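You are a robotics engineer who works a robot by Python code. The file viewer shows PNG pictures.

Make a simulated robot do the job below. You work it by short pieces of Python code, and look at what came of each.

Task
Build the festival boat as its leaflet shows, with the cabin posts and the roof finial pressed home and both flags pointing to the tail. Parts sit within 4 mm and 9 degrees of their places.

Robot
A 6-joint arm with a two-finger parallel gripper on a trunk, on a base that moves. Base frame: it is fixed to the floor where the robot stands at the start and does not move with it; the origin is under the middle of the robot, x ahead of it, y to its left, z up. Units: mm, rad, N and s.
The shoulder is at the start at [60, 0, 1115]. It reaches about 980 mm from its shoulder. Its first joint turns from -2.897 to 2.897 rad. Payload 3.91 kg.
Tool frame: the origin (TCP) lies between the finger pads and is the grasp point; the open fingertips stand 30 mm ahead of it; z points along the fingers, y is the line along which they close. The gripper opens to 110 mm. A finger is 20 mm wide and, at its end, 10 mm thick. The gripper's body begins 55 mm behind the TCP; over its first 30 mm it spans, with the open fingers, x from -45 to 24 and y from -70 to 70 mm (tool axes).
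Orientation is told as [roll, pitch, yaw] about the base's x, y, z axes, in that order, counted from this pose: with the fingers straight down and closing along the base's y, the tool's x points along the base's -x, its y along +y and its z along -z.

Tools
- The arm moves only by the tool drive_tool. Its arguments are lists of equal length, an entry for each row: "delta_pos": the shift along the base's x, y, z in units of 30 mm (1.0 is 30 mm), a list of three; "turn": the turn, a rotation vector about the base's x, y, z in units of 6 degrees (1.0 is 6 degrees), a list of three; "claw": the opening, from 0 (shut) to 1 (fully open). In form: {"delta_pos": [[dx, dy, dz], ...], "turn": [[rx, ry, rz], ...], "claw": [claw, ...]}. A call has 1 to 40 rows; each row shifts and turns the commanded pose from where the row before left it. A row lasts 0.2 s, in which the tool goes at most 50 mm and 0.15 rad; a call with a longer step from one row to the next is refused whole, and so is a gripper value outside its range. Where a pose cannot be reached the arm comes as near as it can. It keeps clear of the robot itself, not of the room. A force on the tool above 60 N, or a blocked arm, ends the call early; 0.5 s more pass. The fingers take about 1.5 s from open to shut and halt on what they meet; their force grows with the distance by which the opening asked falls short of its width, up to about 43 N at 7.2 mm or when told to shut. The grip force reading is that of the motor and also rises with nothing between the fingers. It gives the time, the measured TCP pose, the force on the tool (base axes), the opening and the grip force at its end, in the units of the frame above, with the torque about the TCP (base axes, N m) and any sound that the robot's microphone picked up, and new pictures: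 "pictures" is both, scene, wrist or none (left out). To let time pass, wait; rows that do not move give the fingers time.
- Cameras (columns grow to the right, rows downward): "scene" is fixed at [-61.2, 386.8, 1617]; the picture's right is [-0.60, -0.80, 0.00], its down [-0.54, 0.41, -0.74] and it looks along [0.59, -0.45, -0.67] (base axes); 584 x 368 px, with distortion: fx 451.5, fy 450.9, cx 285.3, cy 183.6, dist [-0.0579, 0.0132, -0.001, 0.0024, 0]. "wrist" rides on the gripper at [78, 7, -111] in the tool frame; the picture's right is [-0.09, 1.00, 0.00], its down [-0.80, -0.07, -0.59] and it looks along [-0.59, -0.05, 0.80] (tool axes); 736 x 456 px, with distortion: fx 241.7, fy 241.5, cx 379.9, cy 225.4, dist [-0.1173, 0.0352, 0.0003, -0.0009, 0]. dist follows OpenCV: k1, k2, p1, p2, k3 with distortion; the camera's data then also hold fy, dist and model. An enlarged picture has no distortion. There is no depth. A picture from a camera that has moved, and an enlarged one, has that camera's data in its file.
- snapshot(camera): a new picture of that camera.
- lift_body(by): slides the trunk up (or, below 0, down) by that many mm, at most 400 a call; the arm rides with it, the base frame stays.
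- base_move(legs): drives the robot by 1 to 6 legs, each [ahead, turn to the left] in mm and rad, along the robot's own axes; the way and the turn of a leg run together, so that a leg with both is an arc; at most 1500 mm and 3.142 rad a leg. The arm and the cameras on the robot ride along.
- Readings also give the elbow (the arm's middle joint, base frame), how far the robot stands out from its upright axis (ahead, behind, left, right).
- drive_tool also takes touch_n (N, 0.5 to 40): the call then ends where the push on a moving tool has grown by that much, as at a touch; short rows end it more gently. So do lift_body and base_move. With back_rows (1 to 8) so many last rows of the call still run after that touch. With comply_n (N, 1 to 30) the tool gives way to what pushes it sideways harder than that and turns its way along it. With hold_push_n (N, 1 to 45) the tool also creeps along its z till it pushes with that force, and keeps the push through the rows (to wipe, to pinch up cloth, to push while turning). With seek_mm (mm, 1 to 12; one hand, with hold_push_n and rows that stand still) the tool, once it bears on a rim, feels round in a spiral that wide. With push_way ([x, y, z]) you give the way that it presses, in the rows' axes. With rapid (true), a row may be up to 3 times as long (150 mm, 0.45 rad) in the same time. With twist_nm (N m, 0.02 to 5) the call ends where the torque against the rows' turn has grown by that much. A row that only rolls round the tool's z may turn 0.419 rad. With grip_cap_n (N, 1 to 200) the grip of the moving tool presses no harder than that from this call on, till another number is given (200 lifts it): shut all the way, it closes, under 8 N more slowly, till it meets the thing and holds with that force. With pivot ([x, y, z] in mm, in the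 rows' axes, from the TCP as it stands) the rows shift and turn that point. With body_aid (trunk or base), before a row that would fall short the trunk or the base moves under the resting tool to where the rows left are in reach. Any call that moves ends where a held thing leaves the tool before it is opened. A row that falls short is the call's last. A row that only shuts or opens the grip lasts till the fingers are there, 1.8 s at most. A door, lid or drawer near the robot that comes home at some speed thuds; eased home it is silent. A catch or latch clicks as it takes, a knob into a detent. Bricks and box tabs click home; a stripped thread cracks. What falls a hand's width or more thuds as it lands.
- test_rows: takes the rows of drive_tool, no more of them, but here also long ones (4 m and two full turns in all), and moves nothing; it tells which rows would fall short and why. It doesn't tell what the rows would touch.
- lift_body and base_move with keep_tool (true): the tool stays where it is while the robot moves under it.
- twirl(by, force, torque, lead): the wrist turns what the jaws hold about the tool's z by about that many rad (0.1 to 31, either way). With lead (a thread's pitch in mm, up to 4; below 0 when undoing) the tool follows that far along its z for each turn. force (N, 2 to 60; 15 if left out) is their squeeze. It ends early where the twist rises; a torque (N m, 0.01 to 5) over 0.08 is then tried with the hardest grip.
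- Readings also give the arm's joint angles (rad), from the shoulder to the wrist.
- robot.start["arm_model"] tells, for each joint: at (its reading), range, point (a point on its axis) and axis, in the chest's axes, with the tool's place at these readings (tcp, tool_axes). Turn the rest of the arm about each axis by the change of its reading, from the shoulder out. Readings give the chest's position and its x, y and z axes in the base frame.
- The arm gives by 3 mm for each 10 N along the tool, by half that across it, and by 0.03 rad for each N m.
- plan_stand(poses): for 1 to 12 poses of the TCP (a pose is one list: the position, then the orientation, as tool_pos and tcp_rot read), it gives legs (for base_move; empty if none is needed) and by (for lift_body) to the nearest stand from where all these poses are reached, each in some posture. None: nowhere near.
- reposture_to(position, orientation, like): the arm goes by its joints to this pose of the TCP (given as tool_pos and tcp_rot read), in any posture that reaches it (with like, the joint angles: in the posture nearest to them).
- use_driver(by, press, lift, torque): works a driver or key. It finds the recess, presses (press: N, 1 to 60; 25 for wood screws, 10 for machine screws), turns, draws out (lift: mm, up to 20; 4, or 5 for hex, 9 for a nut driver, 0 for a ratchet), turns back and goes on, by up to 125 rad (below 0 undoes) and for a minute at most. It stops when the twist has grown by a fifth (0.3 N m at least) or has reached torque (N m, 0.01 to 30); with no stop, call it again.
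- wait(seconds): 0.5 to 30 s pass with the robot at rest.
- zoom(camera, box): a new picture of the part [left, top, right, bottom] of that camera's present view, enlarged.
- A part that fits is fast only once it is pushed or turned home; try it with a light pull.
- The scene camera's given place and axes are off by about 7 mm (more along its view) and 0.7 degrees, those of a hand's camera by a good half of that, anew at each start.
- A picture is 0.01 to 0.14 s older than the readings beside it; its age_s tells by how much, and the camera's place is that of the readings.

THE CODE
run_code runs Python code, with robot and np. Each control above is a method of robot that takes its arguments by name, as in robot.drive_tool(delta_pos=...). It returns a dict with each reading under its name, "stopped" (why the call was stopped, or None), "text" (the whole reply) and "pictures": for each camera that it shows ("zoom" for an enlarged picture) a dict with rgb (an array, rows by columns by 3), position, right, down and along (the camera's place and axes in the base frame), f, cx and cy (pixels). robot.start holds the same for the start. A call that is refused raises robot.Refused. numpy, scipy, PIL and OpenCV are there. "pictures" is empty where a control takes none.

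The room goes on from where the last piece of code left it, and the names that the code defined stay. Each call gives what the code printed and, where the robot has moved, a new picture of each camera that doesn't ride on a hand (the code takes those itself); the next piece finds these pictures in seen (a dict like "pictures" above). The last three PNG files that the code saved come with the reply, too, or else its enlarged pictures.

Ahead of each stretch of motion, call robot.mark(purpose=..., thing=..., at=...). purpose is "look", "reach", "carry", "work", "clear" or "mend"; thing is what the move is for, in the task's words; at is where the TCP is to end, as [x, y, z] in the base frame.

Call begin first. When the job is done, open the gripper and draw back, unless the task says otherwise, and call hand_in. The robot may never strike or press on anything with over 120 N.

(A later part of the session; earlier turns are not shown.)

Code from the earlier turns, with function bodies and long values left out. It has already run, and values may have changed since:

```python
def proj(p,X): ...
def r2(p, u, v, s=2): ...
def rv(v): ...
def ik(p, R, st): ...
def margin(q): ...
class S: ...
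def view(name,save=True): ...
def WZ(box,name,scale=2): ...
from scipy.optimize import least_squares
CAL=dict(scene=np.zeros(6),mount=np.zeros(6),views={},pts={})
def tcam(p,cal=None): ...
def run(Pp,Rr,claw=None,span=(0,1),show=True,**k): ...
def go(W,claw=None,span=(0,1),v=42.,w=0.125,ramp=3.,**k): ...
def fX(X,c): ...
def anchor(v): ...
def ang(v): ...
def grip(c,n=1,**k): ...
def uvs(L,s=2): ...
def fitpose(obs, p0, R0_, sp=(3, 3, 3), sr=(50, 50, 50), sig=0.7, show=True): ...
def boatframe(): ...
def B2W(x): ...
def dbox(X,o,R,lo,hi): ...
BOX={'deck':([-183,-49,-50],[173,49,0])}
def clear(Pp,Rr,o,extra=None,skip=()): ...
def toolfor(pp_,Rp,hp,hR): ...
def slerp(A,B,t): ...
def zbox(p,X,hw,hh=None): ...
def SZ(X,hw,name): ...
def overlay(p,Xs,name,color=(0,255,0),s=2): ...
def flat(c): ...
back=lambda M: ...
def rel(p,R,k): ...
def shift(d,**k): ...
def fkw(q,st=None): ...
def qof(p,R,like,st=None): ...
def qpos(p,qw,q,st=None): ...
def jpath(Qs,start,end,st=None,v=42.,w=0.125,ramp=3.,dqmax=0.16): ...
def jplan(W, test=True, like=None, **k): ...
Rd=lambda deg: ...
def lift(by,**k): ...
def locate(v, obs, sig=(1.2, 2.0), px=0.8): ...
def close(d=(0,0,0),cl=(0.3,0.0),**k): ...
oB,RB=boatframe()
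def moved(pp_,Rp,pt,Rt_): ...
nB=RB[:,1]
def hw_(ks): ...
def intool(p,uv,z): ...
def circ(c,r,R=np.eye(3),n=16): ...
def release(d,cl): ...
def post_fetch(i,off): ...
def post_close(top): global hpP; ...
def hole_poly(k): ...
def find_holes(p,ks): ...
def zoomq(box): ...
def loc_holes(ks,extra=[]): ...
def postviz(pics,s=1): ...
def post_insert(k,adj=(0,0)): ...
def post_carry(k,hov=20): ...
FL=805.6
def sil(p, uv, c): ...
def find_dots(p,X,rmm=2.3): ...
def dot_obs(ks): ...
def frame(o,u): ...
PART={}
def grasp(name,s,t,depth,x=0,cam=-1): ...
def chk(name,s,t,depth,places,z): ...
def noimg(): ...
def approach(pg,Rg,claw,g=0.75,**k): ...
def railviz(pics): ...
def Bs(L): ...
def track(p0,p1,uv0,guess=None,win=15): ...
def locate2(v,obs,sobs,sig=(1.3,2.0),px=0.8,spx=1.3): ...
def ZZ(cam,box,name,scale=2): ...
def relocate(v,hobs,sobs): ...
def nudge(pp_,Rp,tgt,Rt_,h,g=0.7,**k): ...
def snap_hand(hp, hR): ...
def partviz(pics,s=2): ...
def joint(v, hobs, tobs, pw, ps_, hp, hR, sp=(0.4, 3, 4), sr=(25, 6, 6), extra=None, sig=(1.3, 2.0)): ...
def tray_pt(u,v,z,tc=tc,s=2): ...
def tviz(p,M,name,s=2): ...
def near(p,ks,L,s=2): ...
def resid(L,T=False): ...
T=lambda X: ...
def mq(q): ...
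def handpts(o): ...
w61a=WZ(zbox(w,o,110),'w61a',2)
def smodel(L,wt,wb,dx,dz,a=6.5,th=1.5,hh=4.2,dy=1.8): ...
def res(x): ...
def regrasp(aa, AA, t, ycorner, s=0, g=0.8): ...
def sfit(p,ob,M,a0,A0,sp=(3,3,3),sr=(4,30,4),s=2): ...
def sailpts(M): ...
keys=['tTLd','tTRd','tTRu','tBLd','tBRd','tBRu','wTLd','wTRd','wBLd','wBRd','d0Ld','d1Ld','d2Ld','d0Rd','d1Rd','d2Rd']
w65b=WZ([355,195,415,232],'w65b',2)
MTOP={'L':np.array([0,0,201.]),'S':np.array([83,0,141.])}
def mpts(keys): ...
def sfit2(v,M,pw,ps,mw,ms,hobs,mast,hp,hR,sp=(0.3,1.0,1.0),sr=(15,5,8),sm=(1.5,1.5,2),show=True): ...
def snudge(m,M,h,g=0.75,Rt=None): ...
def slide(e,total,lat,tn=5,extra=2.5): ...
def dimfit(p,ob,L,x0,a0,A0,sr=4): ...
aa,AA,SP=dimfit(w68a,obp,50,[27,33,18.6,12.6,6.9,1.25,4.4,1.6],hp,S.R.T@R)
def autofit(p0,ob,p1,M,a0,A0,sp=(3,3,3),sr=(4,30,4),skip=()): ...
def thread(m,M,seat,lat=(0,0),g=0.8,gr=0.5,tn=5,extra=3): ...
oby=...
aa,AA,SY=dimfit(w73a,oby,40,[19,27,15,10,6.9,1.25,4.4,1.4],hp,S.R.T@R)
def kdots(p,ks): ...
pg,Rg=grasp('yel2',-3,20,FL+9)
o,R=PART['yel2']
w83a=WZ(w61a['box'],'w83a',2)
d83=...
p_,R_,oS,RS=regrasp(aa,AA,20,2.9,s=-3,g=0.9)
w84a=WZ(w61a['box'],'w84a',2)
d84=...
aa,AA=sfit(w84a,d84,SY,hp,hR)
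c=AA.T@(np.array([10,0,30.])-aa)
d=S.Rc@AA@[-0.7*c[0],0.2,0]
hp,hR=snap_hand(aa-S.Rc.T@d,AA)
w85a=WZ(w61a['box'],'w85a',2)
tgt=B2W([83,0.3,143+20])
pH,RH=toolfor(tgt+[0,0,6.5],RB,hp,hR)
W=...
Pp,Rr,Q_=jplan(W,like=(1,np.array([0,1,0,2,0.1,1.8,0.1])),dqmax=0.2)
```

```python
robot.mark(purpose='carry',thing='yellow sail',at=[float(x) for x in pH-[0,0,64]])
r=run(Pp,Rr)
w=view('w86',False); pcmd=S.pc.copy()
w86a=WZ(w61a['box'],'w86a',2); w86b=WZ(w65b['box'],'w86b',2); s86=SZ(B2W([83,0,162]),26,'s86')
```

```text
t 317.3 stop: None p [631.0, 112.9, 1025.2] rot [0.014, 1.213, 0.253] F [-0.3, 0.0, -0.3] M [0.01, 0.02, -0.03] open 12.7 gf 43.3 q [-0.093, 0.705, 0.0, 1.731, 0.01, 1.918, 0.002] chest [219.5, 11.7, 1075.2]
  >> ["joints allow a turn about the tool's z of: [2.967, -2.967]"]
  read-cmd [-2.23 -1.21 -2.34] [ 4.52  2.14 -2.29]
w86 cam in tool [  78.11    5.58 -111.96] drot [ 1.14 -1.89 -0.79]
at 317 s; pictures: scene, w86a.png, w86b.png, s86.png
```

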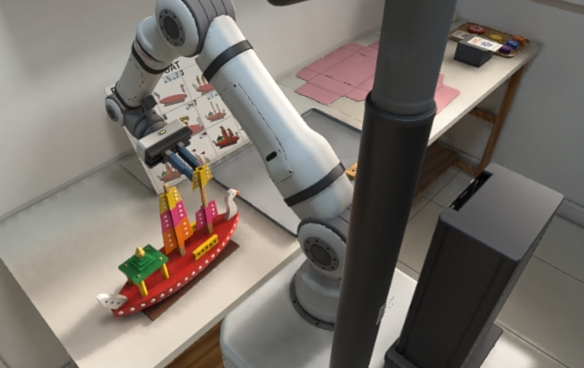

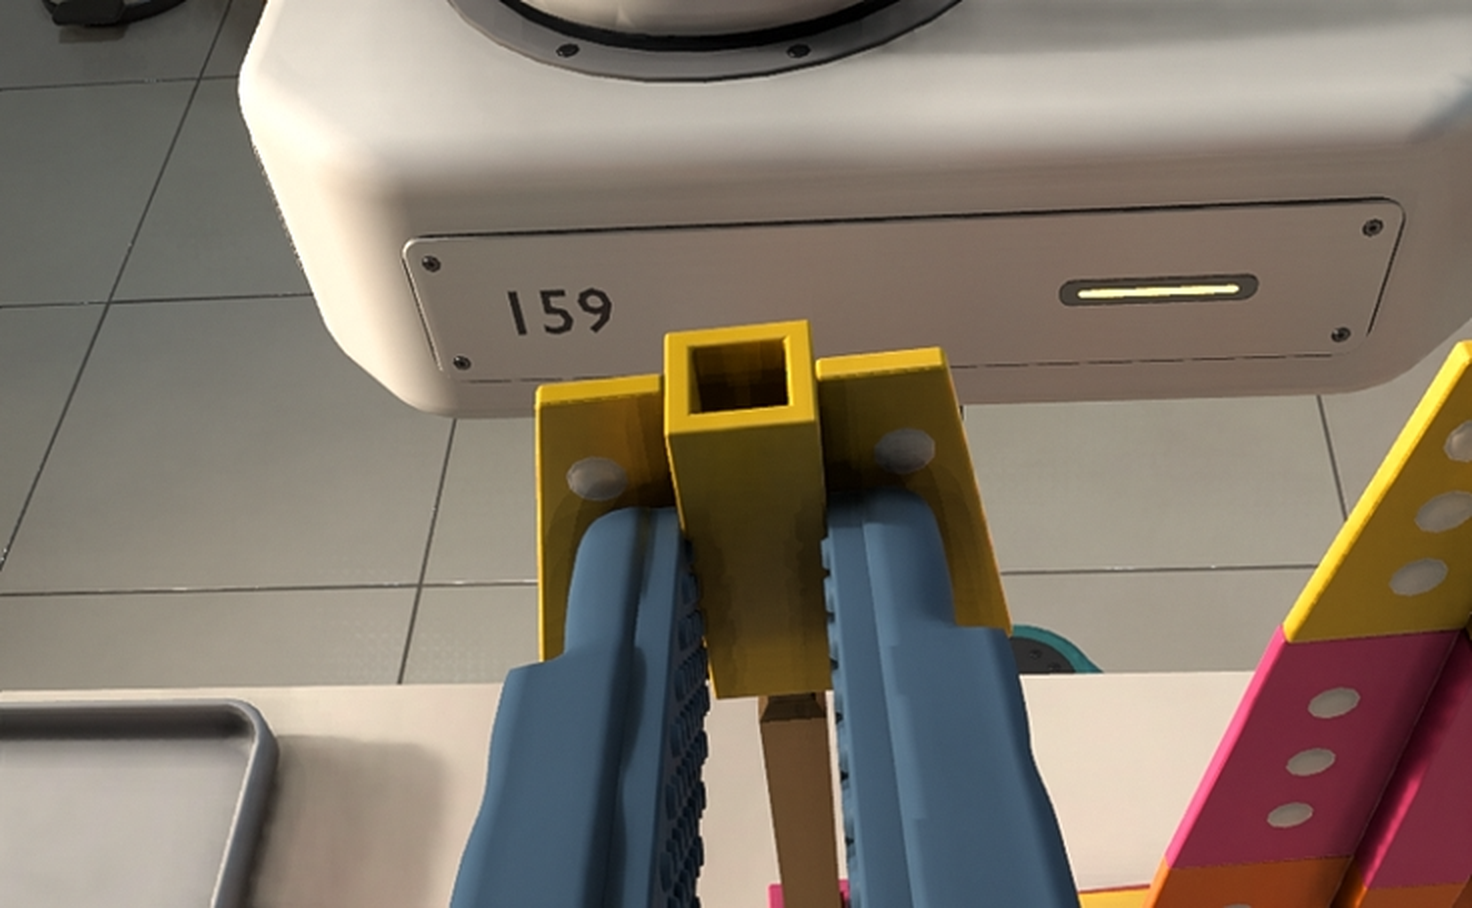

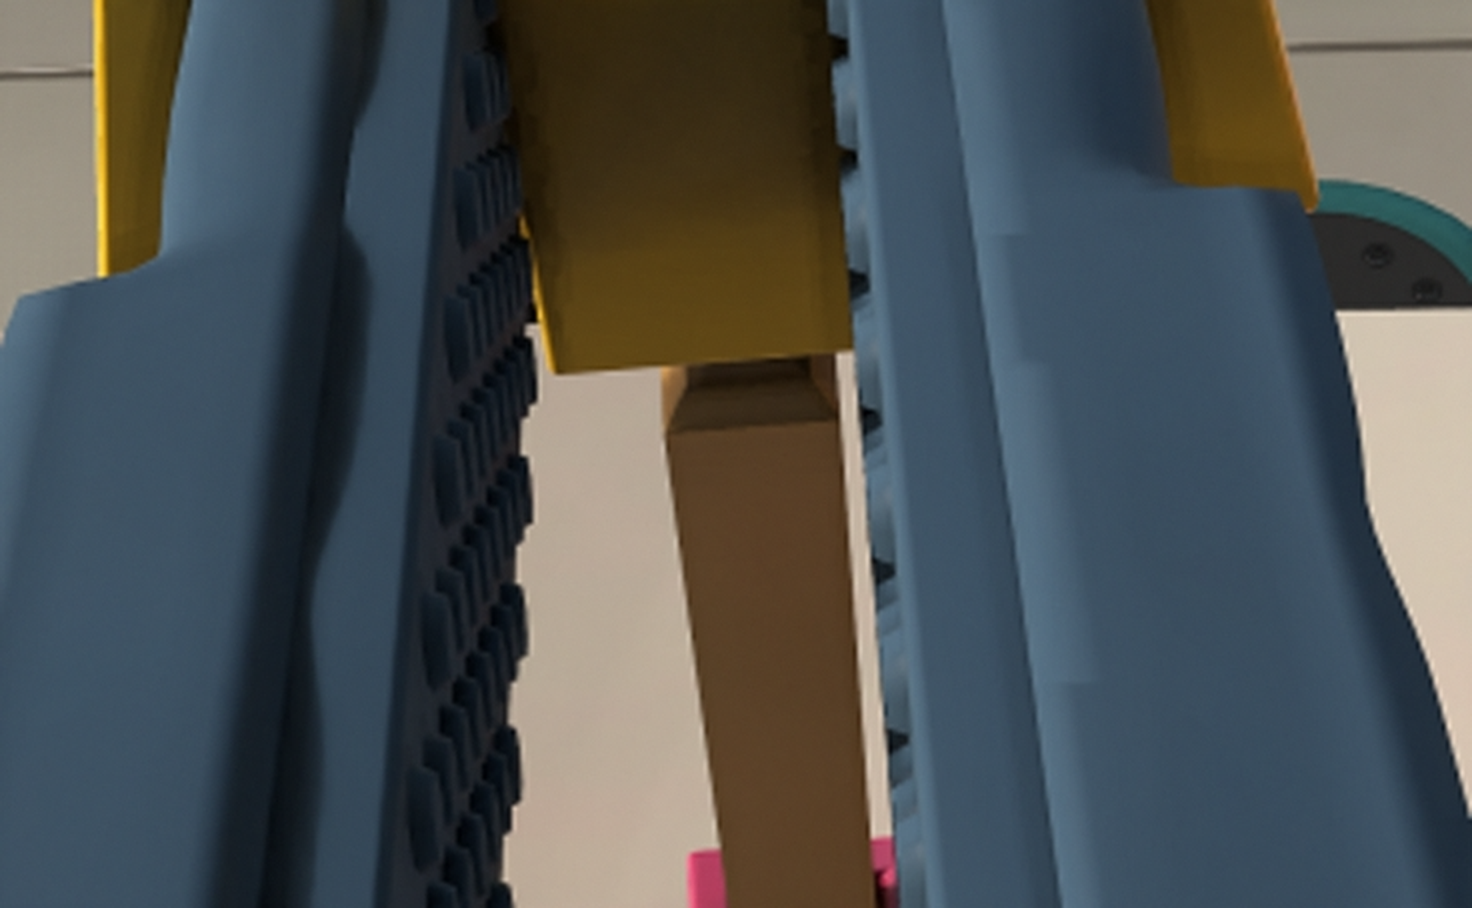

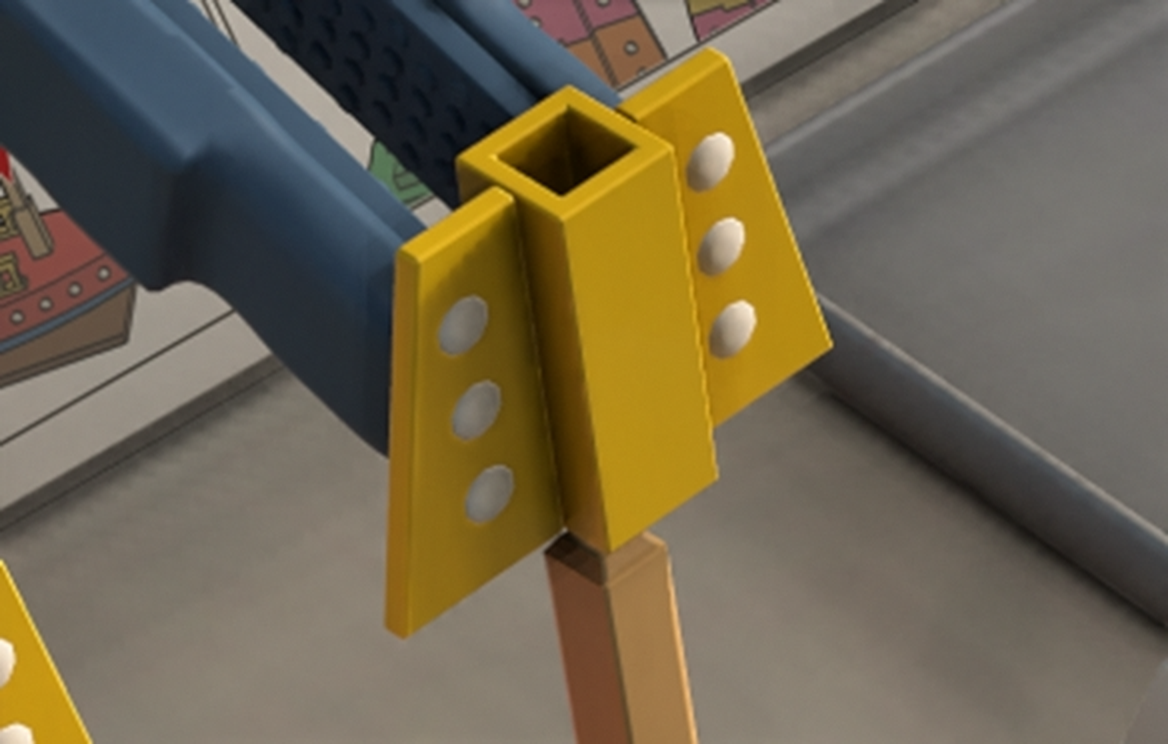

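```python
hp1,hR1=hp.copy(),hR.copy()
pw=[(w86a,dict(tTLu=(666,435),tTRu=(817,421),tTLd=(665,334),tTRd=(809,320),wTLu=(535,405),wTLd=(537,387),wTRu=(947,366),wTRd=(943,348),hTLd=(688,345),hTRd=(788,337),hTRu=(791,406),hTLu=(691,415),d0Lu=(597,479),d0Ru=(905,451))),(w86b,dict(tBLu=(554,375),wBRu=(1320,208)))]
ps=[(s86,dict(tTLd=(673,148),tTRd=(563,221),tTRu=(456,160),tTLu=(569,85),tBLd=(718,477),tBRd=(611,555),jBRd=(566,528),wTRd=(416,260),wTLd=(727,58),wBLd=(833,345),wBRd=(405,640),d0Ld=(711,161),d1Ld=(722,245),d2Ld=(733,328),d0Rd=(463,325),d1Rd=(476,409),d2Rd=(489,494)))]
mw=[(w86b,{'++':(665,434),'-+':(838,421)})]; ms=[(s86,{'--':(607,586),'+-':(667,544),'-+':(544,552)})]
hobs=[(w86a,Bs([SY[k]+[0,0.4,165] for k in('d2Lu',)]+[SP[k]+[0,0.3,120] for k in('d0Lu','d1Lu','d2Lu')]),uvs([(1419,577),(1334,703),(1311,762),(1290,814)]))]
hp,hR,m=sfit2('w86',SY,pw,ps,mw,ms,hobs,'S',hp1,hR1,sr=(8,5,8),sm=(.7,.7,.4)); print(S.pc-pcmd); noimg()
```

```text
view [ 0.99 -0.   -0.05  0.51  4.98  1.64] hand [-0.17  0.5   0.44  6.98  5.95  0.6 ] mast [ 82.84   0.6  140.4 ]
   [-0.4, 0.3, 1.0, -0.1, 0.4, -0.2, 0.8, -0.4, 0.7, -0.2, -0.1, -0.3, 0.2, -0.8, 1.5, -0.9, 2.5, 3.1, -2.1, 1.8, -0.7, -0.9, 0.5, -0.5, -0.2, -0.2, 0.2, -0.9]
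   [-1.5, 1.9, 2.9, 0.6]
   [2.4, -3.9, -1.4, -0.9, -1.2, -3.1, -0.3, -2.9, 2.4, 1.7, -0.7, 0.4, 1.4, 1.1, -0.5, 1.7, 3.0, -4.9, 1.9, -1.2, -2.0, 3.0, -0.2, -1.9, 0.1, -0.3, 0.2, 1.1, 0.9, -0.3, 1.2, 1.8, 1.4, 1.7]
   [-1.5, -0.2, -0.6, -0.5]
   [-3.2, 2.0, -1.1, 0.1, 0.1, 0.5]
   [-4.3, -1.7, -2.4, -2.3, -2.2, -2.1, -1.9, -1.4]
mouth rel. mast top [ 1.32 -1.03  7.49] tilt deg [0.42 0.5  0.05] true-read [ 1.26 -0.59  0.31]
[-0.97 -1.8  -2.03]
at 317 s; pictures: n.png
```

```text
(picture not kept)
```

```python
MTOP['S']=m.copy()
r=thread(m,SY,85,lat=(0,-0.1),gr=0.5,g=0.8)
s87=SZ(B2W([70,0,100]),45,'s87'); overlay(s87,[Bs([SY[k]+[83,0,105] for k in keys])],'s87')
```

```text
t 322.1 stop: stopped in row 15: the force on the tool changed by as much as was asked; the commanded pose now lies on the row's line, as far along as the tool got p [632.2, 114.4, 960.8] rot [-0.004, 1.223, 0.237] F [0.3, -0.5, 2.1] M [-0.02, 0.11, 0.01] open 12.7 gf 43.4 q [-0.096, 0.829, 0.0, 1.716, 0.012, 1.819, 0.009] chest [219.5, 11.8, 1075.2]
["joints allow a turn about the tool's z of: [2.967, -2.967]", "stopped in row 15: the force on the tool changed by as much as was asked; the commanded pose now lies on the row's line, as far along as the tool got"] went [ -1.17   1.52 -64.4 ] of 62.893960338300644 rows 15
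at 322 s; pictures: scene, s87.png
```

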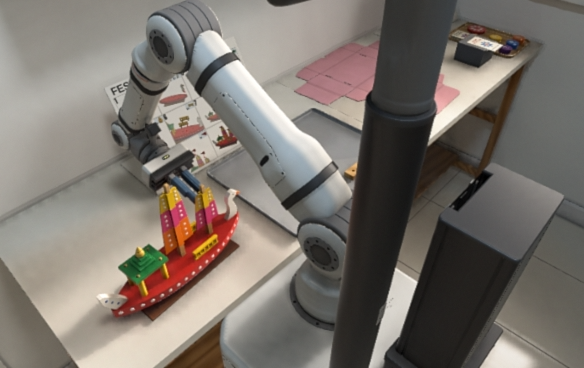

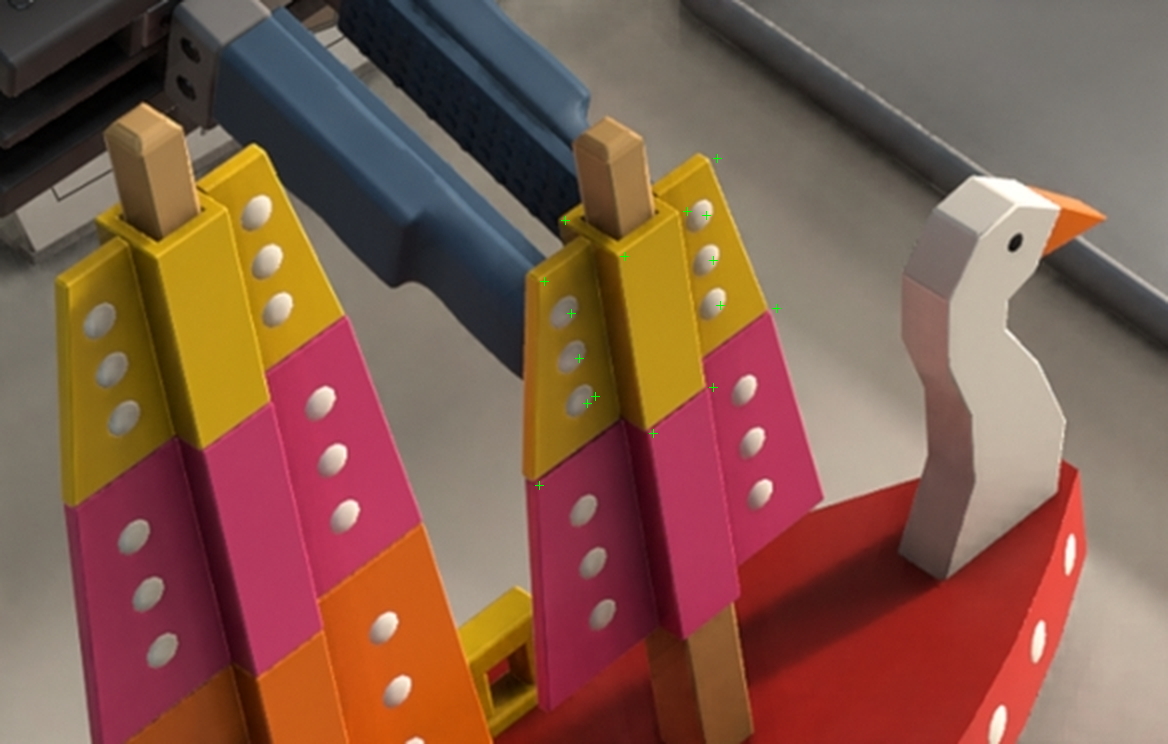

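```python
BOX['yelS']=([55,-2,85],[111,2,125]); BOX['yelST']=([76,-7,85],[90,7,125])
print(PART['flag1'],PART['flag2'],[CAL['pts'][k] for k in('blk','blk0','blk2','blk3','f1tip','f2tip')])
pg,Rg=grasp('flag2',7.5,21,FL+9)
p0=S.pc.copy(); bk=p0+26*nB+[0,0,14]
W=[(bk,S.Rc),(np.array([675,-70,995.]),0.3),(np.array([625,-350,965.]),0.74),(pg+[0,8,55],0.97),(pg+[0,0,15],Rg)]
Pp,Rr,Q_=jplan(W,like=(1,np.array([0,1,0,2,-0.4,1.0,2.3])),dqmax=0.2)
clear(Pp,Rr,20); print(np.round(Pp[::2]));print(Q_[::3])
o,R=PART['flag2']; q=ik(*toolfor(B2W([83,0,143+8]),RB,Rg.T@(o-pg),Rg.T@R),S.st)[0]; print(q,mq(q))
```

```text
(array([ 651.77, -293.1 ,  812.1 ]), array([[-0.99,  0.  , -0.17],
       [-0.17,  0.  ,  0.99],
       [ 0.  ,  1.  ,  0.  ]])) (array([ 567.22, -474.08,  812.1 ]), array([[-0.14,  0.  ,  0.99],
       [ 0.99,  0.  ,  0.14],
       [ 0.  ,  1.  ,  0.  ]])) [array([ 567.93, -318.75,  820.51]), array([ 568.17, -318.94,  805.78]), array([ 596.5 , -491.27,  819.44]), array([ 597.83, -314.19,  818.72]), array([ 687.65, -276.54,  811.61]), array([ 584.84, -508.89,  812.78])]
rows 31 min margin 0.12 min|q6| 0.97 end q [ 1.06  0.89  0.    1.51 -0.39  0.97  2.35]
every row is in reach
close: {('finger', 'mastS'): (3.6, 0), ('finger', 'orange'): (27.3, 0), ('finger', 'pinkS'): (10.2, 0), ('finger', 'pinkST'): (7.4, 0), ('finger', 'yelS'): (1.2, 0), ('finger', 'yelST'): (2.6, 0), ('finger', 'table'): (23.6, 31)}
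[[ 633.  114.  961.]
 [ 657.  120.  974.]
 [ 667.   80.  984.]
 [ 673.   35.  992.]
 [ 676.   -9.  997.]
 [ 675.  -54.  997.]
 [ 674.  -99.  989.]
 [ 671. -145.  981.]
 [ 665. -192.  975.]
 [ 656. -238.  970.]
 [ 644. -284.  967.]
 [ 632. -328.  965.]
 [ 618. -370.  963.]
 [ 603. -412.  947.]
 [ 587. -454.  916.]
 [ 585. -471.  868.]]
[[-0.1   0.83  0.    1.72  0.01  1.81  0.01]
 [-0.06  0.82  0.    1.63 -0.    1.87  0.07]
 [ 0.1   0.74  0.    1.68 -0.05  1.77  0.32]
 [ 0.24  0.67  0.    1.71 -0.09  1.67  0.57]
 [ 0.39  0.66  0.    1.71 -0.13  1.58  0.82]
 [ 0.53  0.66  0.    1.7  -0.17  1.48  1.07]
 [ 0.67  0.66  0.    1.69 -0.21  1.38  1.31]
 [ 0.79  0.66  0.    1.66 -0.25  1.28  1.56]
 [ 0.9   0.66  0.    1.64 -0.3   1.18  1.82]
 [ 1.01  0.73  0.    1.59 -0.35  1.07  2.11]
 [ 1.06  0.87  0.    1.51 -0.38  0.98  2.34]]
[-0.1   0.72  0.    1.73  0.01  1.9   0.01] 0.11(j6)
at 322 s; pictures: scene
```

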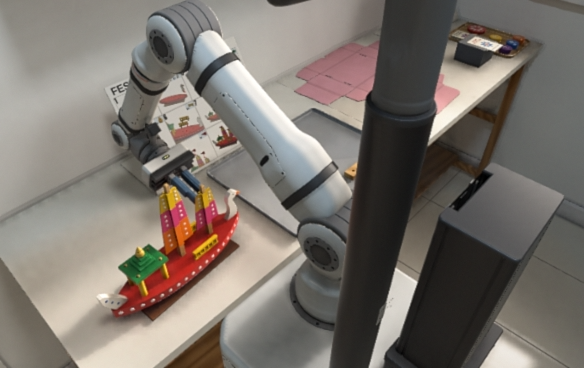

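```python
robot.mark(purpose='clear',thing='yellow sail',at=[float(x) for x in S.p])
grip(0.18)
robot.mark(purpose='reach',thing='flag',at=[float(x) for x in pg])
r=run(Pp,Rr)
w=view('w88',False); o,R=PART['flag2']
w88a=WZ(w61a['box'],'w88a',2)
def fmodel(L=22,a=6.9,tx=39,tz=12,th=1.2,z0=0,z1=22,hh=4.5):
    M={}
    for sx,n in((1,'L'),(-1,'R')):
        for sy,f in((1,'u'),(-1,'d')):
            M['tT'+n+f]=(sx*a,sy*a,L); M['tB'+n+f]=(sx*a,sy*a,0); M['hB'+n+f]=(sx*hh,sy*hh,0)
    for sy,f in((1,'u'),(-1,'d')):
        M['tip'+f]=(-tx,sy*th,tz); M['pT'+f]=(-a,sy*th,z1); M['pB'+f]=(-a,sy*th,z0)
    return {k:np.array(v,float) for k,v in M.items()}
FM=fmodel(); fk=['tTLu','tTRu','tTLd','tTRd','tBLu','tBRu','tipu','pTu','pBu']
hp,hR=S.Rc.T@(o-S.pc),S.Rc.T@R; tviz(w88a,[FM[k] for k in fk],'w88a')
w88b=WZ(zbox(w,o+R@[-12,0,11],55),'w88b',2)
```

```text
t 322.7 stop: None p [632.5, 114.5, 960.4] rot [-0.004, 1.223, 0.237] F [-0.5, 0.2, -0.7] M [0.03, 0.01, 0.04] open 19.2 gf 0.0 q [-0.096, 0.831, 0.0, 1.716, 0.012, 1.819, 0.009] chest [219.5, 11.8, 1075.2]
  >> ['mean force: [-0.25, 0.16, 0.81]', "joints allow a turn about the tool's z of: [2.967, -2.967]"]
t 329.4 stop: None p [586.1, -469.3, 861.3] rot [0.005, -0.374, -2.999] F [-0.1, 0.4, -0.3] M [0.01, 0.04, -0.02] open 19.2 gf 0.0 q [1.054, 0.883, 0.0, 1.515, -0.394, 0.974, 2.361] chest [219.3, 11.8, 1075.2]
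  >> ["joints allow a turn about the tool's z of: [0.524, -5.236]"]
  read-cmd [0.82 2.18 0.11] [-5.68  6.74  1.43]
w88 cam in tool [  77.01    6.88 -112.91] drot [ 0.36 -1.7  -2.62]
[[677, 393], [813, 380], [676, 302], [806, 289], [702, 541], [824, 531], [1116, 388], [810, 342], [821, 494]]
at 329 s; pictures: scene, w88a.png, w88b.png
```

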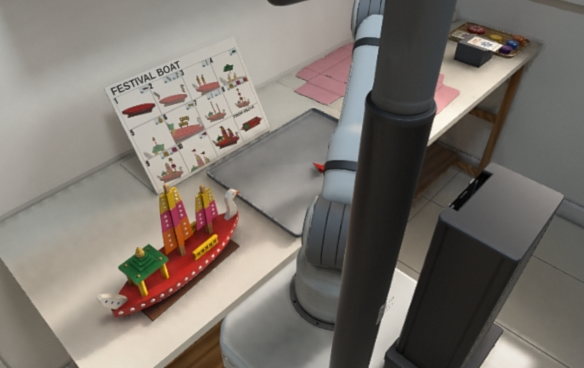

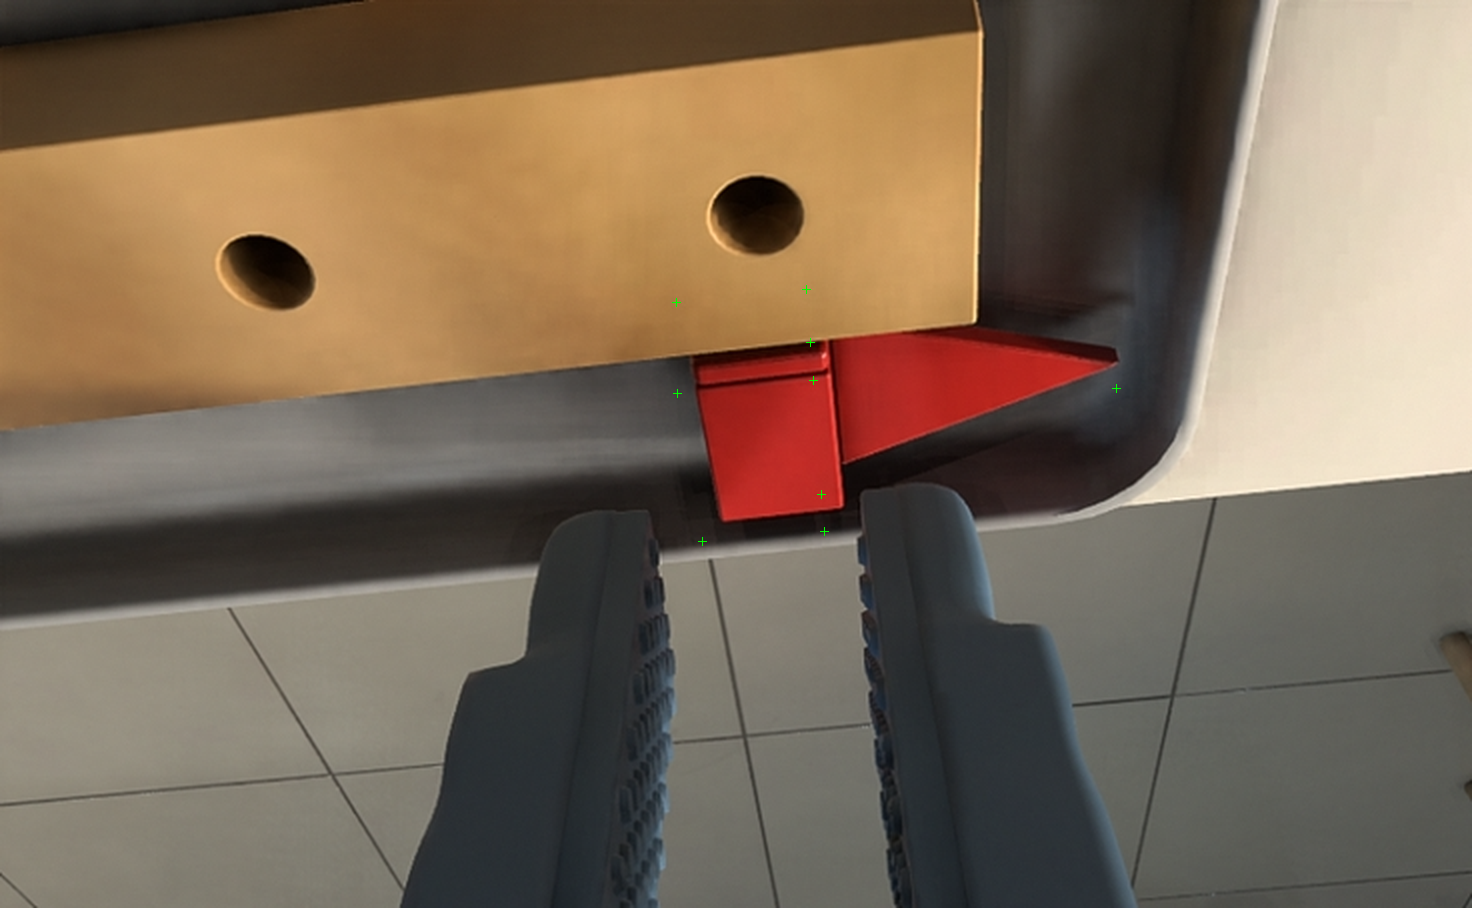

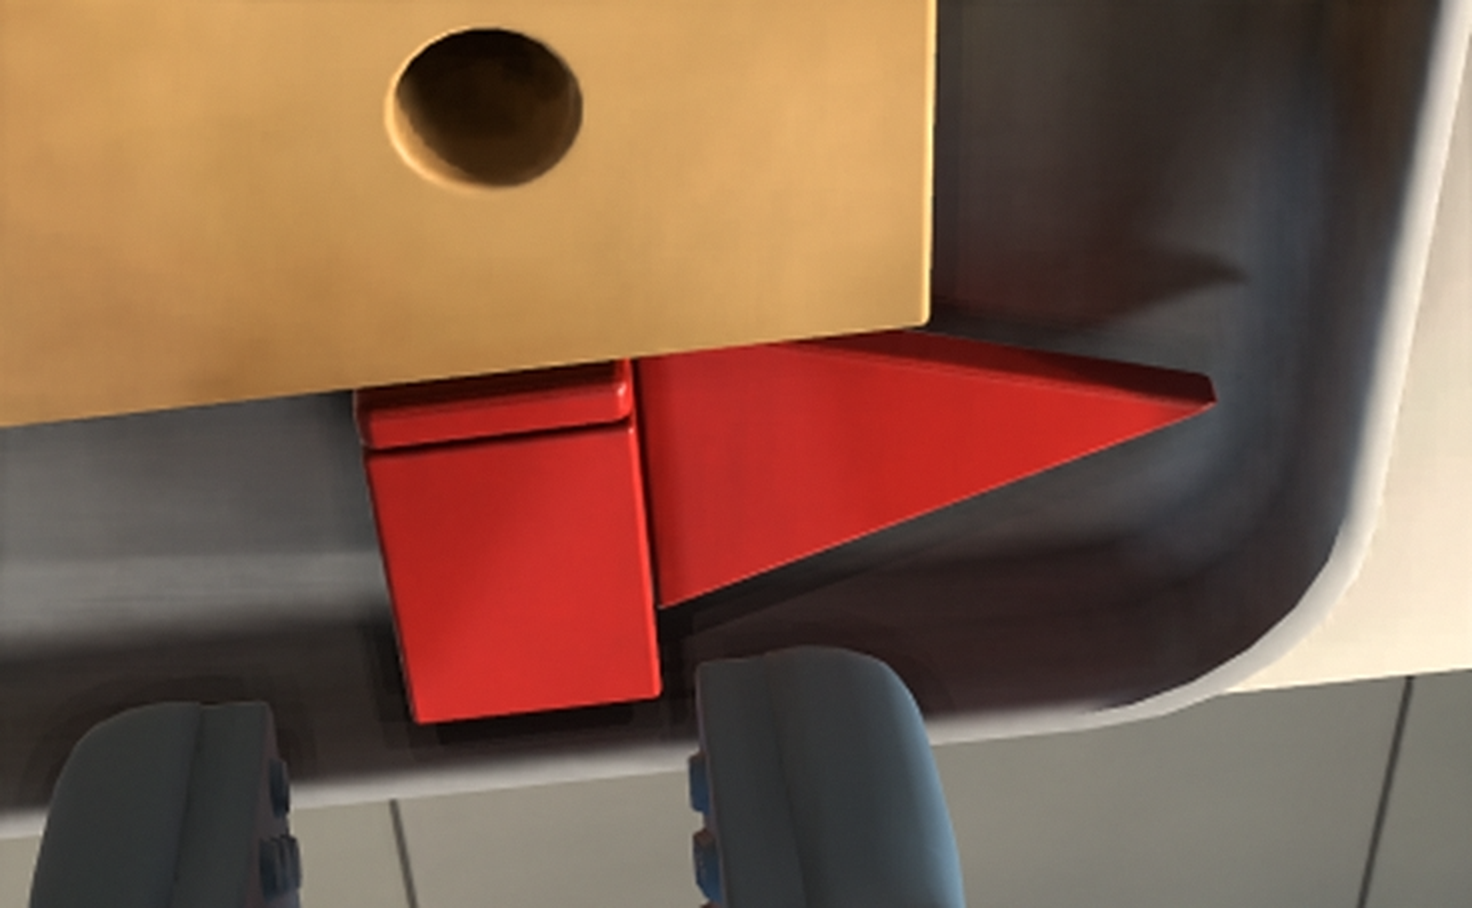

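```python
obf=dict(tTLu=(360,418),tTRu=(629,387),tBLu=(417,724),tBRu=(661,695),tipu=(1217,403),tipd=(1210,376),pBu=(657,608))
tc=tcam(w88b); a0,A0=S.R.T@(np.r_[o[:2],810.0]-S.p),S.R.T@R
def res(x):
    M=fmodel(L=x[6],tx=x[7],tz=x[8],z0=x[9]); X=np.array([M[k] for k in obf])@(A0@rv(x[3:6]*1e-3)).T+a0+A0@x[:3]
    return np.r_[(proj(tc,X)-uvs(list(obf.values()))).ravel()/0.9,x[3]/4,x[5]/4,x[1]/1.5]
s=least_squares(res,np.r_[np.zeros(6),22,39,12,0]); print(np.round(s.x,2),np.round(s.fun*1.8,1))
aa,AA=a0+A0@s.x[:3],A0@rv(s.x[3:6]*1e-3); FM=fmodel(L=s.x[6],tx=s.x[7],tz=s.x[8],z0=s.x[9],z1=s.x[6])
def inpart(p,u_,v_,y):
    o_,d_=r2(tcam(p),u_,v_,2); o_=AA.T@(o_-aa); d_=AA.T@d_; return o_+d_*(y-o_[1])/d_[1]
print('block edge',inpart(w88b,355,390,8),inpart(w88b,925,325,8),'lip',inpart(w88b,400,795,6),inpart(w88b,1000,730,6),'seam',inpart(w88b,368,455,6.9))
```

```text
[-0.68 -0.74  0.7   0.83 33.42 -1.19 22.45 37.73 11.35  1.07] [-1.8  0.9  1.9 -0.7  1.8 -1.2  1.2  0.7  0.2  2.  -0.2 -2.  -3.   0.3  0.4 -0.5 -0.9]
block edge [ 6.64  8.   25.28] [-21.43   8.    25.06] lip [ 8.93  6.   -6.86] [-26.03   6.    -6.92] seam [ 6.77  6.9  20.02]
at 329 s; pictures: none, as the robot has not moved
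```

```python
p_,R_,oS,RS=regrasp(aa,AA,21,3.9,s=6.7,g=0.9)
r=go([(p_,R_)],v=5,ramp=1.5,touch_n=2.5)
w=view('w89',False)
hp,hR=S.Rc.T@(oS-S.pc),S.Rc.T@RS
c=proj(tcam(w),hp+hR@[-12,0,11])[0]; fbox=[int(c[0])-55,int(c[1])-34,int(c[0])+55,int(c[1])+34]
w89b=WZ(fbox,'w89b',2); tviz(w89b,[FM[k] for k in fk],'w89b'); print(fk)
```

```text
move [ -0.57  -1.99 -16.65] rot [ 0.    0.   31.98]
t 330.8 stop: None p [583.2, -472.6, 845.0] rot [0.005, -0.375, -2.973] F [-0.3, 0.5, -0.8] M [-0.03, 0.02, 0.0] open 19.2 gf 0.0 q [1.058, 0.911, 0.0, 1.511, -0.41, 0.942, 2.351] chest [219.4, 11.7, 1075.2]
  >> ["joints allow a turn about the tool's z of: [0.524, -5.236]"]
  read-cmd [-1.57  0.67  0.46] [-6.03  7.57 -1.35]
w89 cam in tool [  78.16    5.27 -111.34] drot [-0.75 -1.96 -2.44]
[[337, 450], [631, 423], [334, 244], [614, 217], [393, 750], [654, 727], [1252, 441], [624, 336], [646, 631]]
['tTLu', 'tTRu', 'tTLd', 'tTRd', 'tBLu', 'tBRu', 'tipu', 'pTu', 'pBu']
at 331 s; pictures: scene, w89b.png
```

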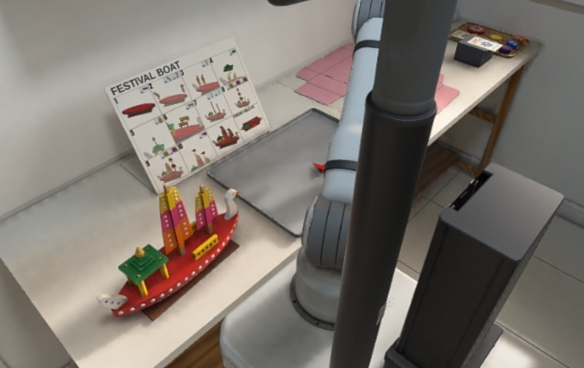

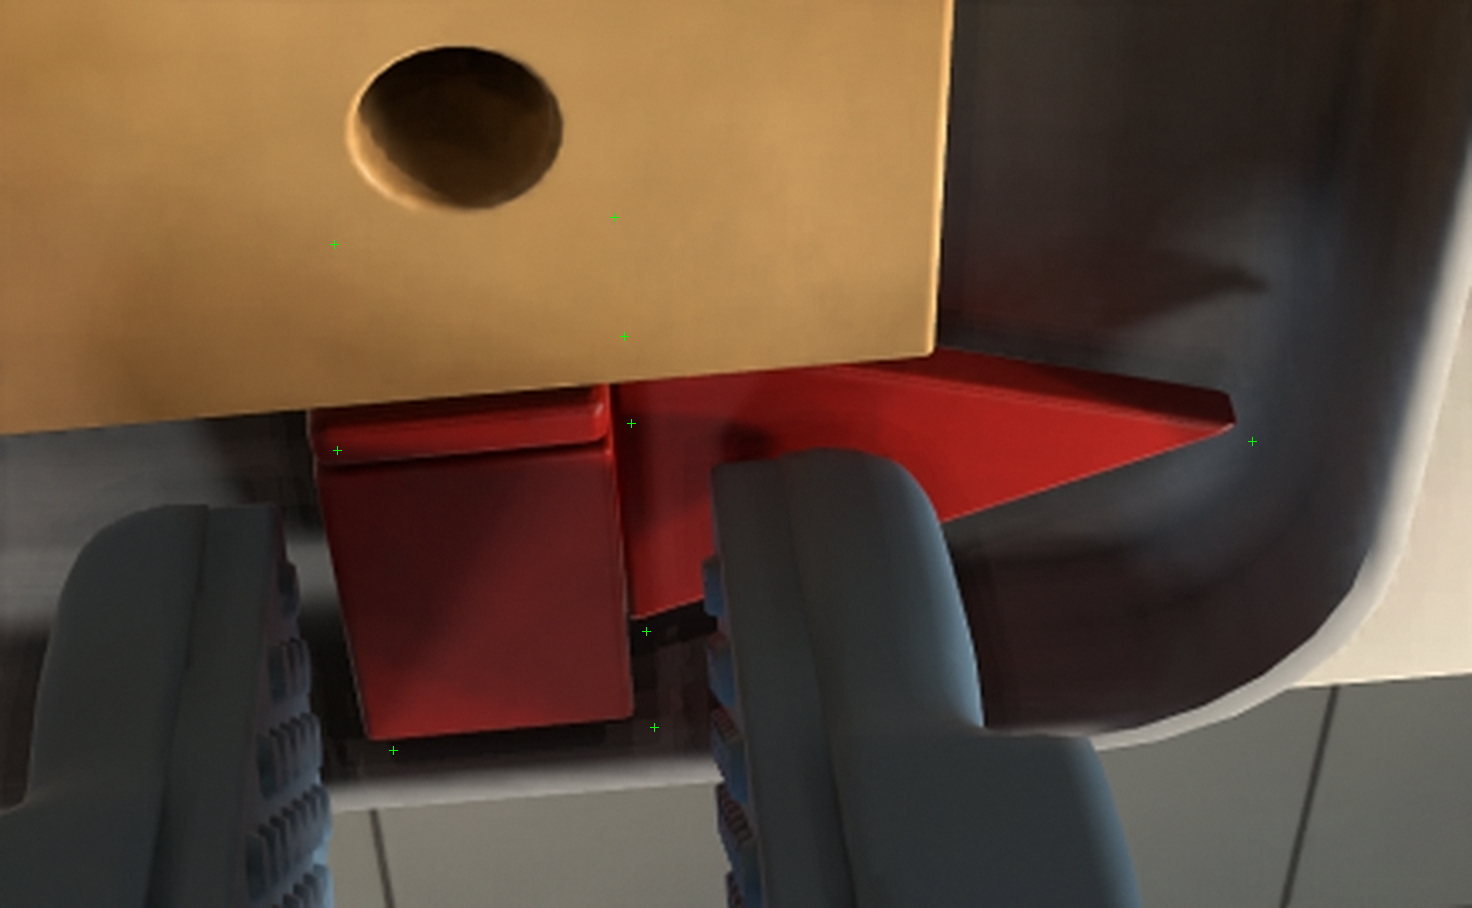

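```python
d89=dict(tTLu=(314,428),tTRu=(607,402),tBLu=(369,741),tBRu=(633,717),tipu=(1237,424),tipd=(1230,394),pBu=(632,620))
aa,AA=sfit(w89b,d89,FM,hp,hR); c=AA.T@(np.array([10,0,30.])-aa); print(c, 'yaw',np.degrees(np.arcsin(AA[1,2])))
assert 2<c[1]<5
dz=-np.clip(c[1]-2.9,0,1.2); d=S.Rc@AA@[-0.7*c[0],0,0]+[0,0,dz]; print(d)
r=close(d,(0.17,0.0))
hp,hR=snap_hand(aa-S.Rc.T@d,AA)
w=view('w90',False); w90b=WZ(fbox,'w90b',2); tviz(w90b,[FM[k] for k in d89],'w90b')
```

```text
fit d [ 0.96  0.51  1.65  9.61 -1.26 -1.22] sd [0.05 0.19 0.22 2.88 2.65 2.58] res px [-2.2  2.3  2.3  1.2  2.1 -2.5  1.4 -1.   1.1  2.4  0.2 -2.4 -5.1 -0.6]
[-0.74  3.47 14.47] yaw -0.11256509984753381
[-0.09  0.51 -0.57]
t 331.7 stop: None p [584.6, -472.5, 844.4] rot [0.005, -0.375, -2.973] F [-0.1, 0.3, 0.9] M [0.02, 0.01, -0.02] open 12.7 gf 42.9 q [1.058, 0.913, 0.0, 1.51, -0.41, 0.942, 2.351] chest [219.4, 11.7, 1075.2]
w90 cam in tool [  78.52    7.7  -110.4 ] drot [-1.56 -0.43 -1.64]
[[328, 437], [626, 411], [385, 745], [649, 724], [1255, 436], [1247, 401], [641, 627]]
at 332 s; pictures: scene, w90b.png
```

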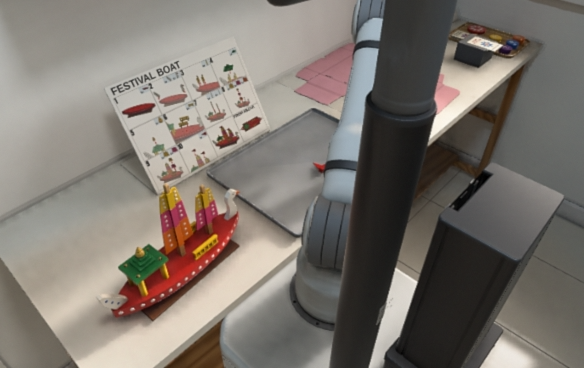

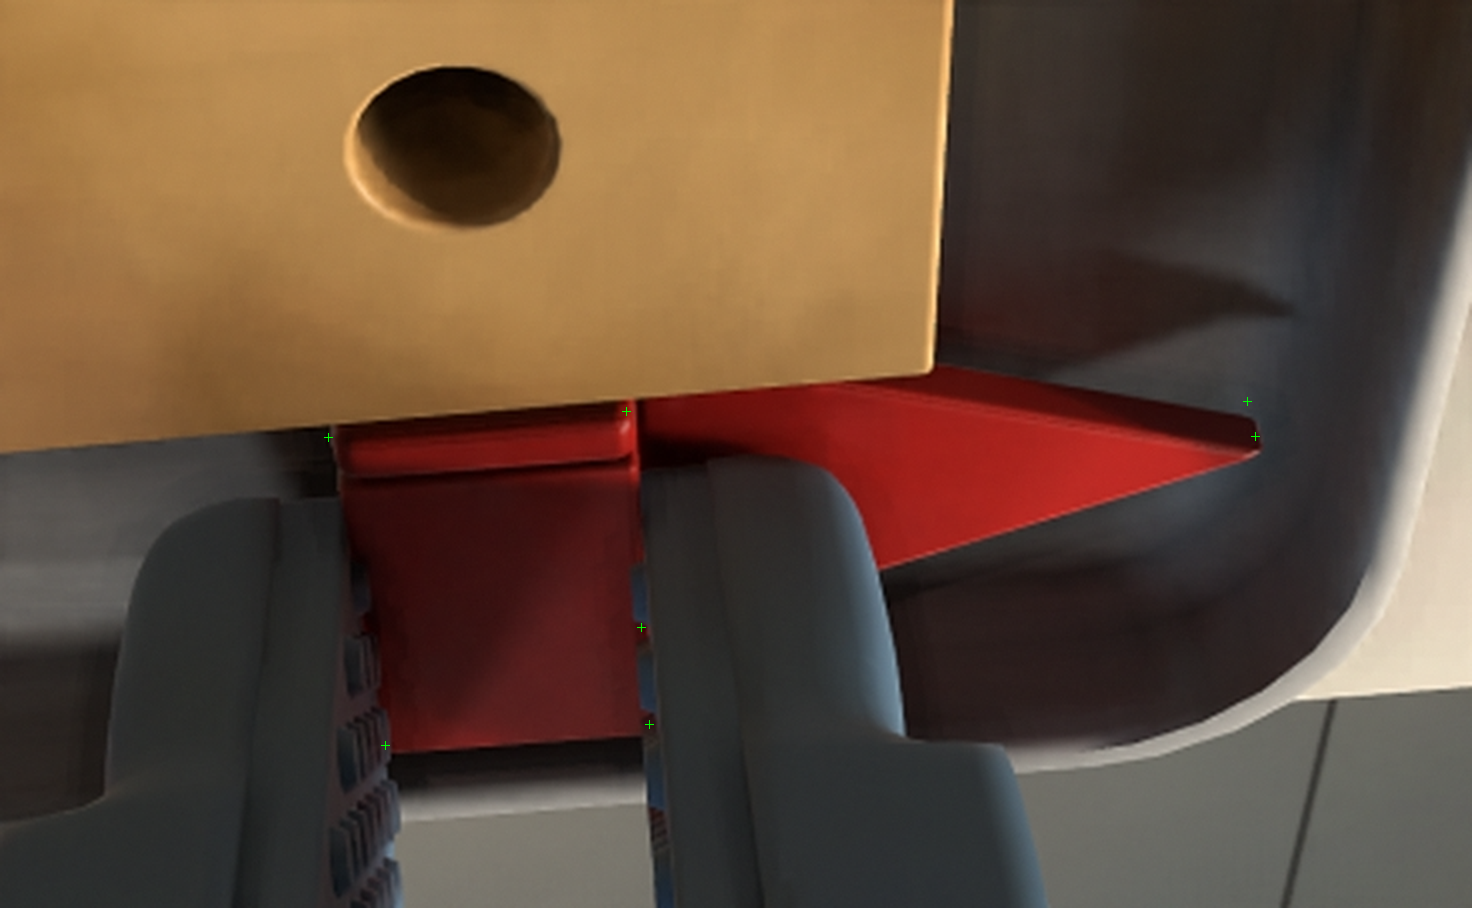

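```python
hp=hp+hR@[-0.3,0.3,-0.7]
tgt=B2W([83,0.5,143]); pH,RH=toolfor(tgt+[0,0,6.5],RB,hp,hR)
flagpts=lambda: np.array(list(FM.values()))@hR.T+hp
W=[(S.pc+[-1.5,0,42],S.Rc),(np.array([615,-370,965.]),0.22),(np.array([665,-100,1025.]),0.65),(pH+[20,-55,26],0.92),(pH+[0,0,10],RH),(pH,RH)]
Pp,Rr,Q_=jplan(W,like=(1,np.array([0,1,0,2,0.1,1.8,0.1])),dqmax=0.2)
clear(Pp,Rr,13,extra=flagpts()); print(np.round(Pp[:5],1)); print('tip at end',(RH@(hR@FM['tipu']+hp)+pH-oB)@RB)
assert min(margin(q) for q in Q_)>0.06 and len(Pp)<38
robot.mark(purpose='carry',thing='flag',at=[float(x) for x in pH-[0,0,25]])
r=run(Pp,Rr)
w=view('w91',False); pcmd=S.pc.copy()
w91b=WZ(fbox,'w91b',2); w91a=WZ(w61a['box'],'w91a',2); s91=SZ(B2W([72,0,150]),22,'s91')
```

```text
Traceback (most recent call last):
  File "code35", line 30, in jplan
    q=a+(b-a)*R; Qs[i+1]=qpos(np.array(p,float),q[4:],q)
                         ~~~~^^^^^^^^^^^^^^^^^^^^^^^^^^^
  File "code35", line 10, in qpos
    q[[0,1,3]]=least_squares(f,q[[0,1,3]]).x; return q
               ~~~~~~~~~~~~~^^^^^^^^^^^^^^
  File "code35", line 9, in f
    def f(x): q[[0,1,3]]=x; return fkw(q,st)[0]-p
                                   ~~~^^^^^^
  File "code35", line 3, in fkw
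    st=st or S.st; p,R=fk(q); Rb=Rz_(st[2]); return Rb@p+[st[0],st[1],st[3]],Rb@R
                       ~~^^^
TypeError: 'list' object is not callable
at 332 s; pictures: none, as the robot has not moved
```

```python
import linecache,re
fkeys=fk
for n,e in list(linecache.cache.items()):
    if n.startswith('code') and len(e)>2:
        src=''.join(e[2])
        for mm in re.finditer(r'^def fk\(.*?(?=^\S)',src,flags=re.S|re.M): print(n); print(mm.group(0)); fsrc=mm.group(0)
```

```text
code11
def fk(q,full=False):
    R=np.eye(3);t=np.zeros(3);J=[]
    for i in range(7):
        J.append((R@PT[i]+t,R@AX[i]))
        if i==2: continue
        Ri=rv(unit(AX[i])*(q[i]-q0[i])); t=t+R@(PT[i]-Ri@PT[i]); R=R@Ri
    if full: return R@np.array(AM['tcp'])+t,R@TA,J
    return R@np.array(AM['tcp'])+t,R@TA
at 332 s; pictures: none, as the robot has not moved
```

```python
exec(fsrc); print(fkw(S.q)[0]-S.p); assert np.linalg.norm(fkw(S.q)[0]-S.p)<6
Pp,Rr,Q_=jplan(W,like=(1,np.array([0,1,0,2,0.1,1.8,0.1])),dqmax=0.2)
clear(Pp,Rr,13,extra=flagpts()); print(np.round(Pp[:5],1)); print('tip at end',(RH@(hR@FM['tipu']+hp)+pH-oB)@RB)
assert min(margin(q) for q in Q_)>0.06 and len(Pp)<38
robot.mark(purpose='carry',thing='flag',at=[float(x) for x in pH-[0,0,25]])
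r=run(Pp,Rr)
w=view('w91',False); pcmd=S.pc.copy()
w91b=WZ(fbox,'w91b',2); w91a=WZ(w61a['box'],'w91a',2); s91=SZ(B2W([72,0,150]),22,'s91')
```

```text
[-0.52  0.14  1.1 ]
rows 31 min margin 0.09 min|q6| 0.94 end q [-0.1   0.72  0.    1.73  0.01  1.9   0.01]
every row is in reach
close: {('finger', 'table'): (6.4, 0), ('part', 'table'): (-3.1, 0), ('finger', 'mastS'): (4.3, 31), ('part', 'mastS'): (4.5, 31), ('part', 'yelL'): (17.3, 31), ('finger', 'yelS'): (22.5, 31), ('finger', 'yelST'): (21.2, 31), ('part', 'pinkL'): (19.5, 31), ('part', 'yelS'): (24.6, 31), ('part', 'yelST'): (24.5, 31)}
[[ 584.7 -472.8  844. ]
 [ 584.5 -473.4  850.8]
 [ 584.  -474.   871.4]
 [ 583.6 -466.   904.3]
 [ 590.4 -445.1  927.5]]
tip at end [ 45.27   1.7  160.85]
t 338.5 stop: None p [632.0, 116.5, 1017.2] rot [0.005, 1.204, 0.242] F [-0.3, -0.8, -0.1] M [0.0, -0.03, 0.01] open 12.7 gf 43.0 q [-0.096, 0.716, 0.0, 1.73, 0.012, 1.899, 0.007] chest [219.5, 11.8, 1075.2]
  >> ["joints allow a turn about the tool's z of: [2.967, -2.967]"]
  read-cmd [-1.3   2.68  0.98] [ 2.48 -2.59 -4.85]
w91 cam in tool [  78.7     6.24 -111.04] drot [-0.52  0.43  2.2 ]
at 339 s; pictures: scene, w91b.png, w91a.png, s91.png
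```

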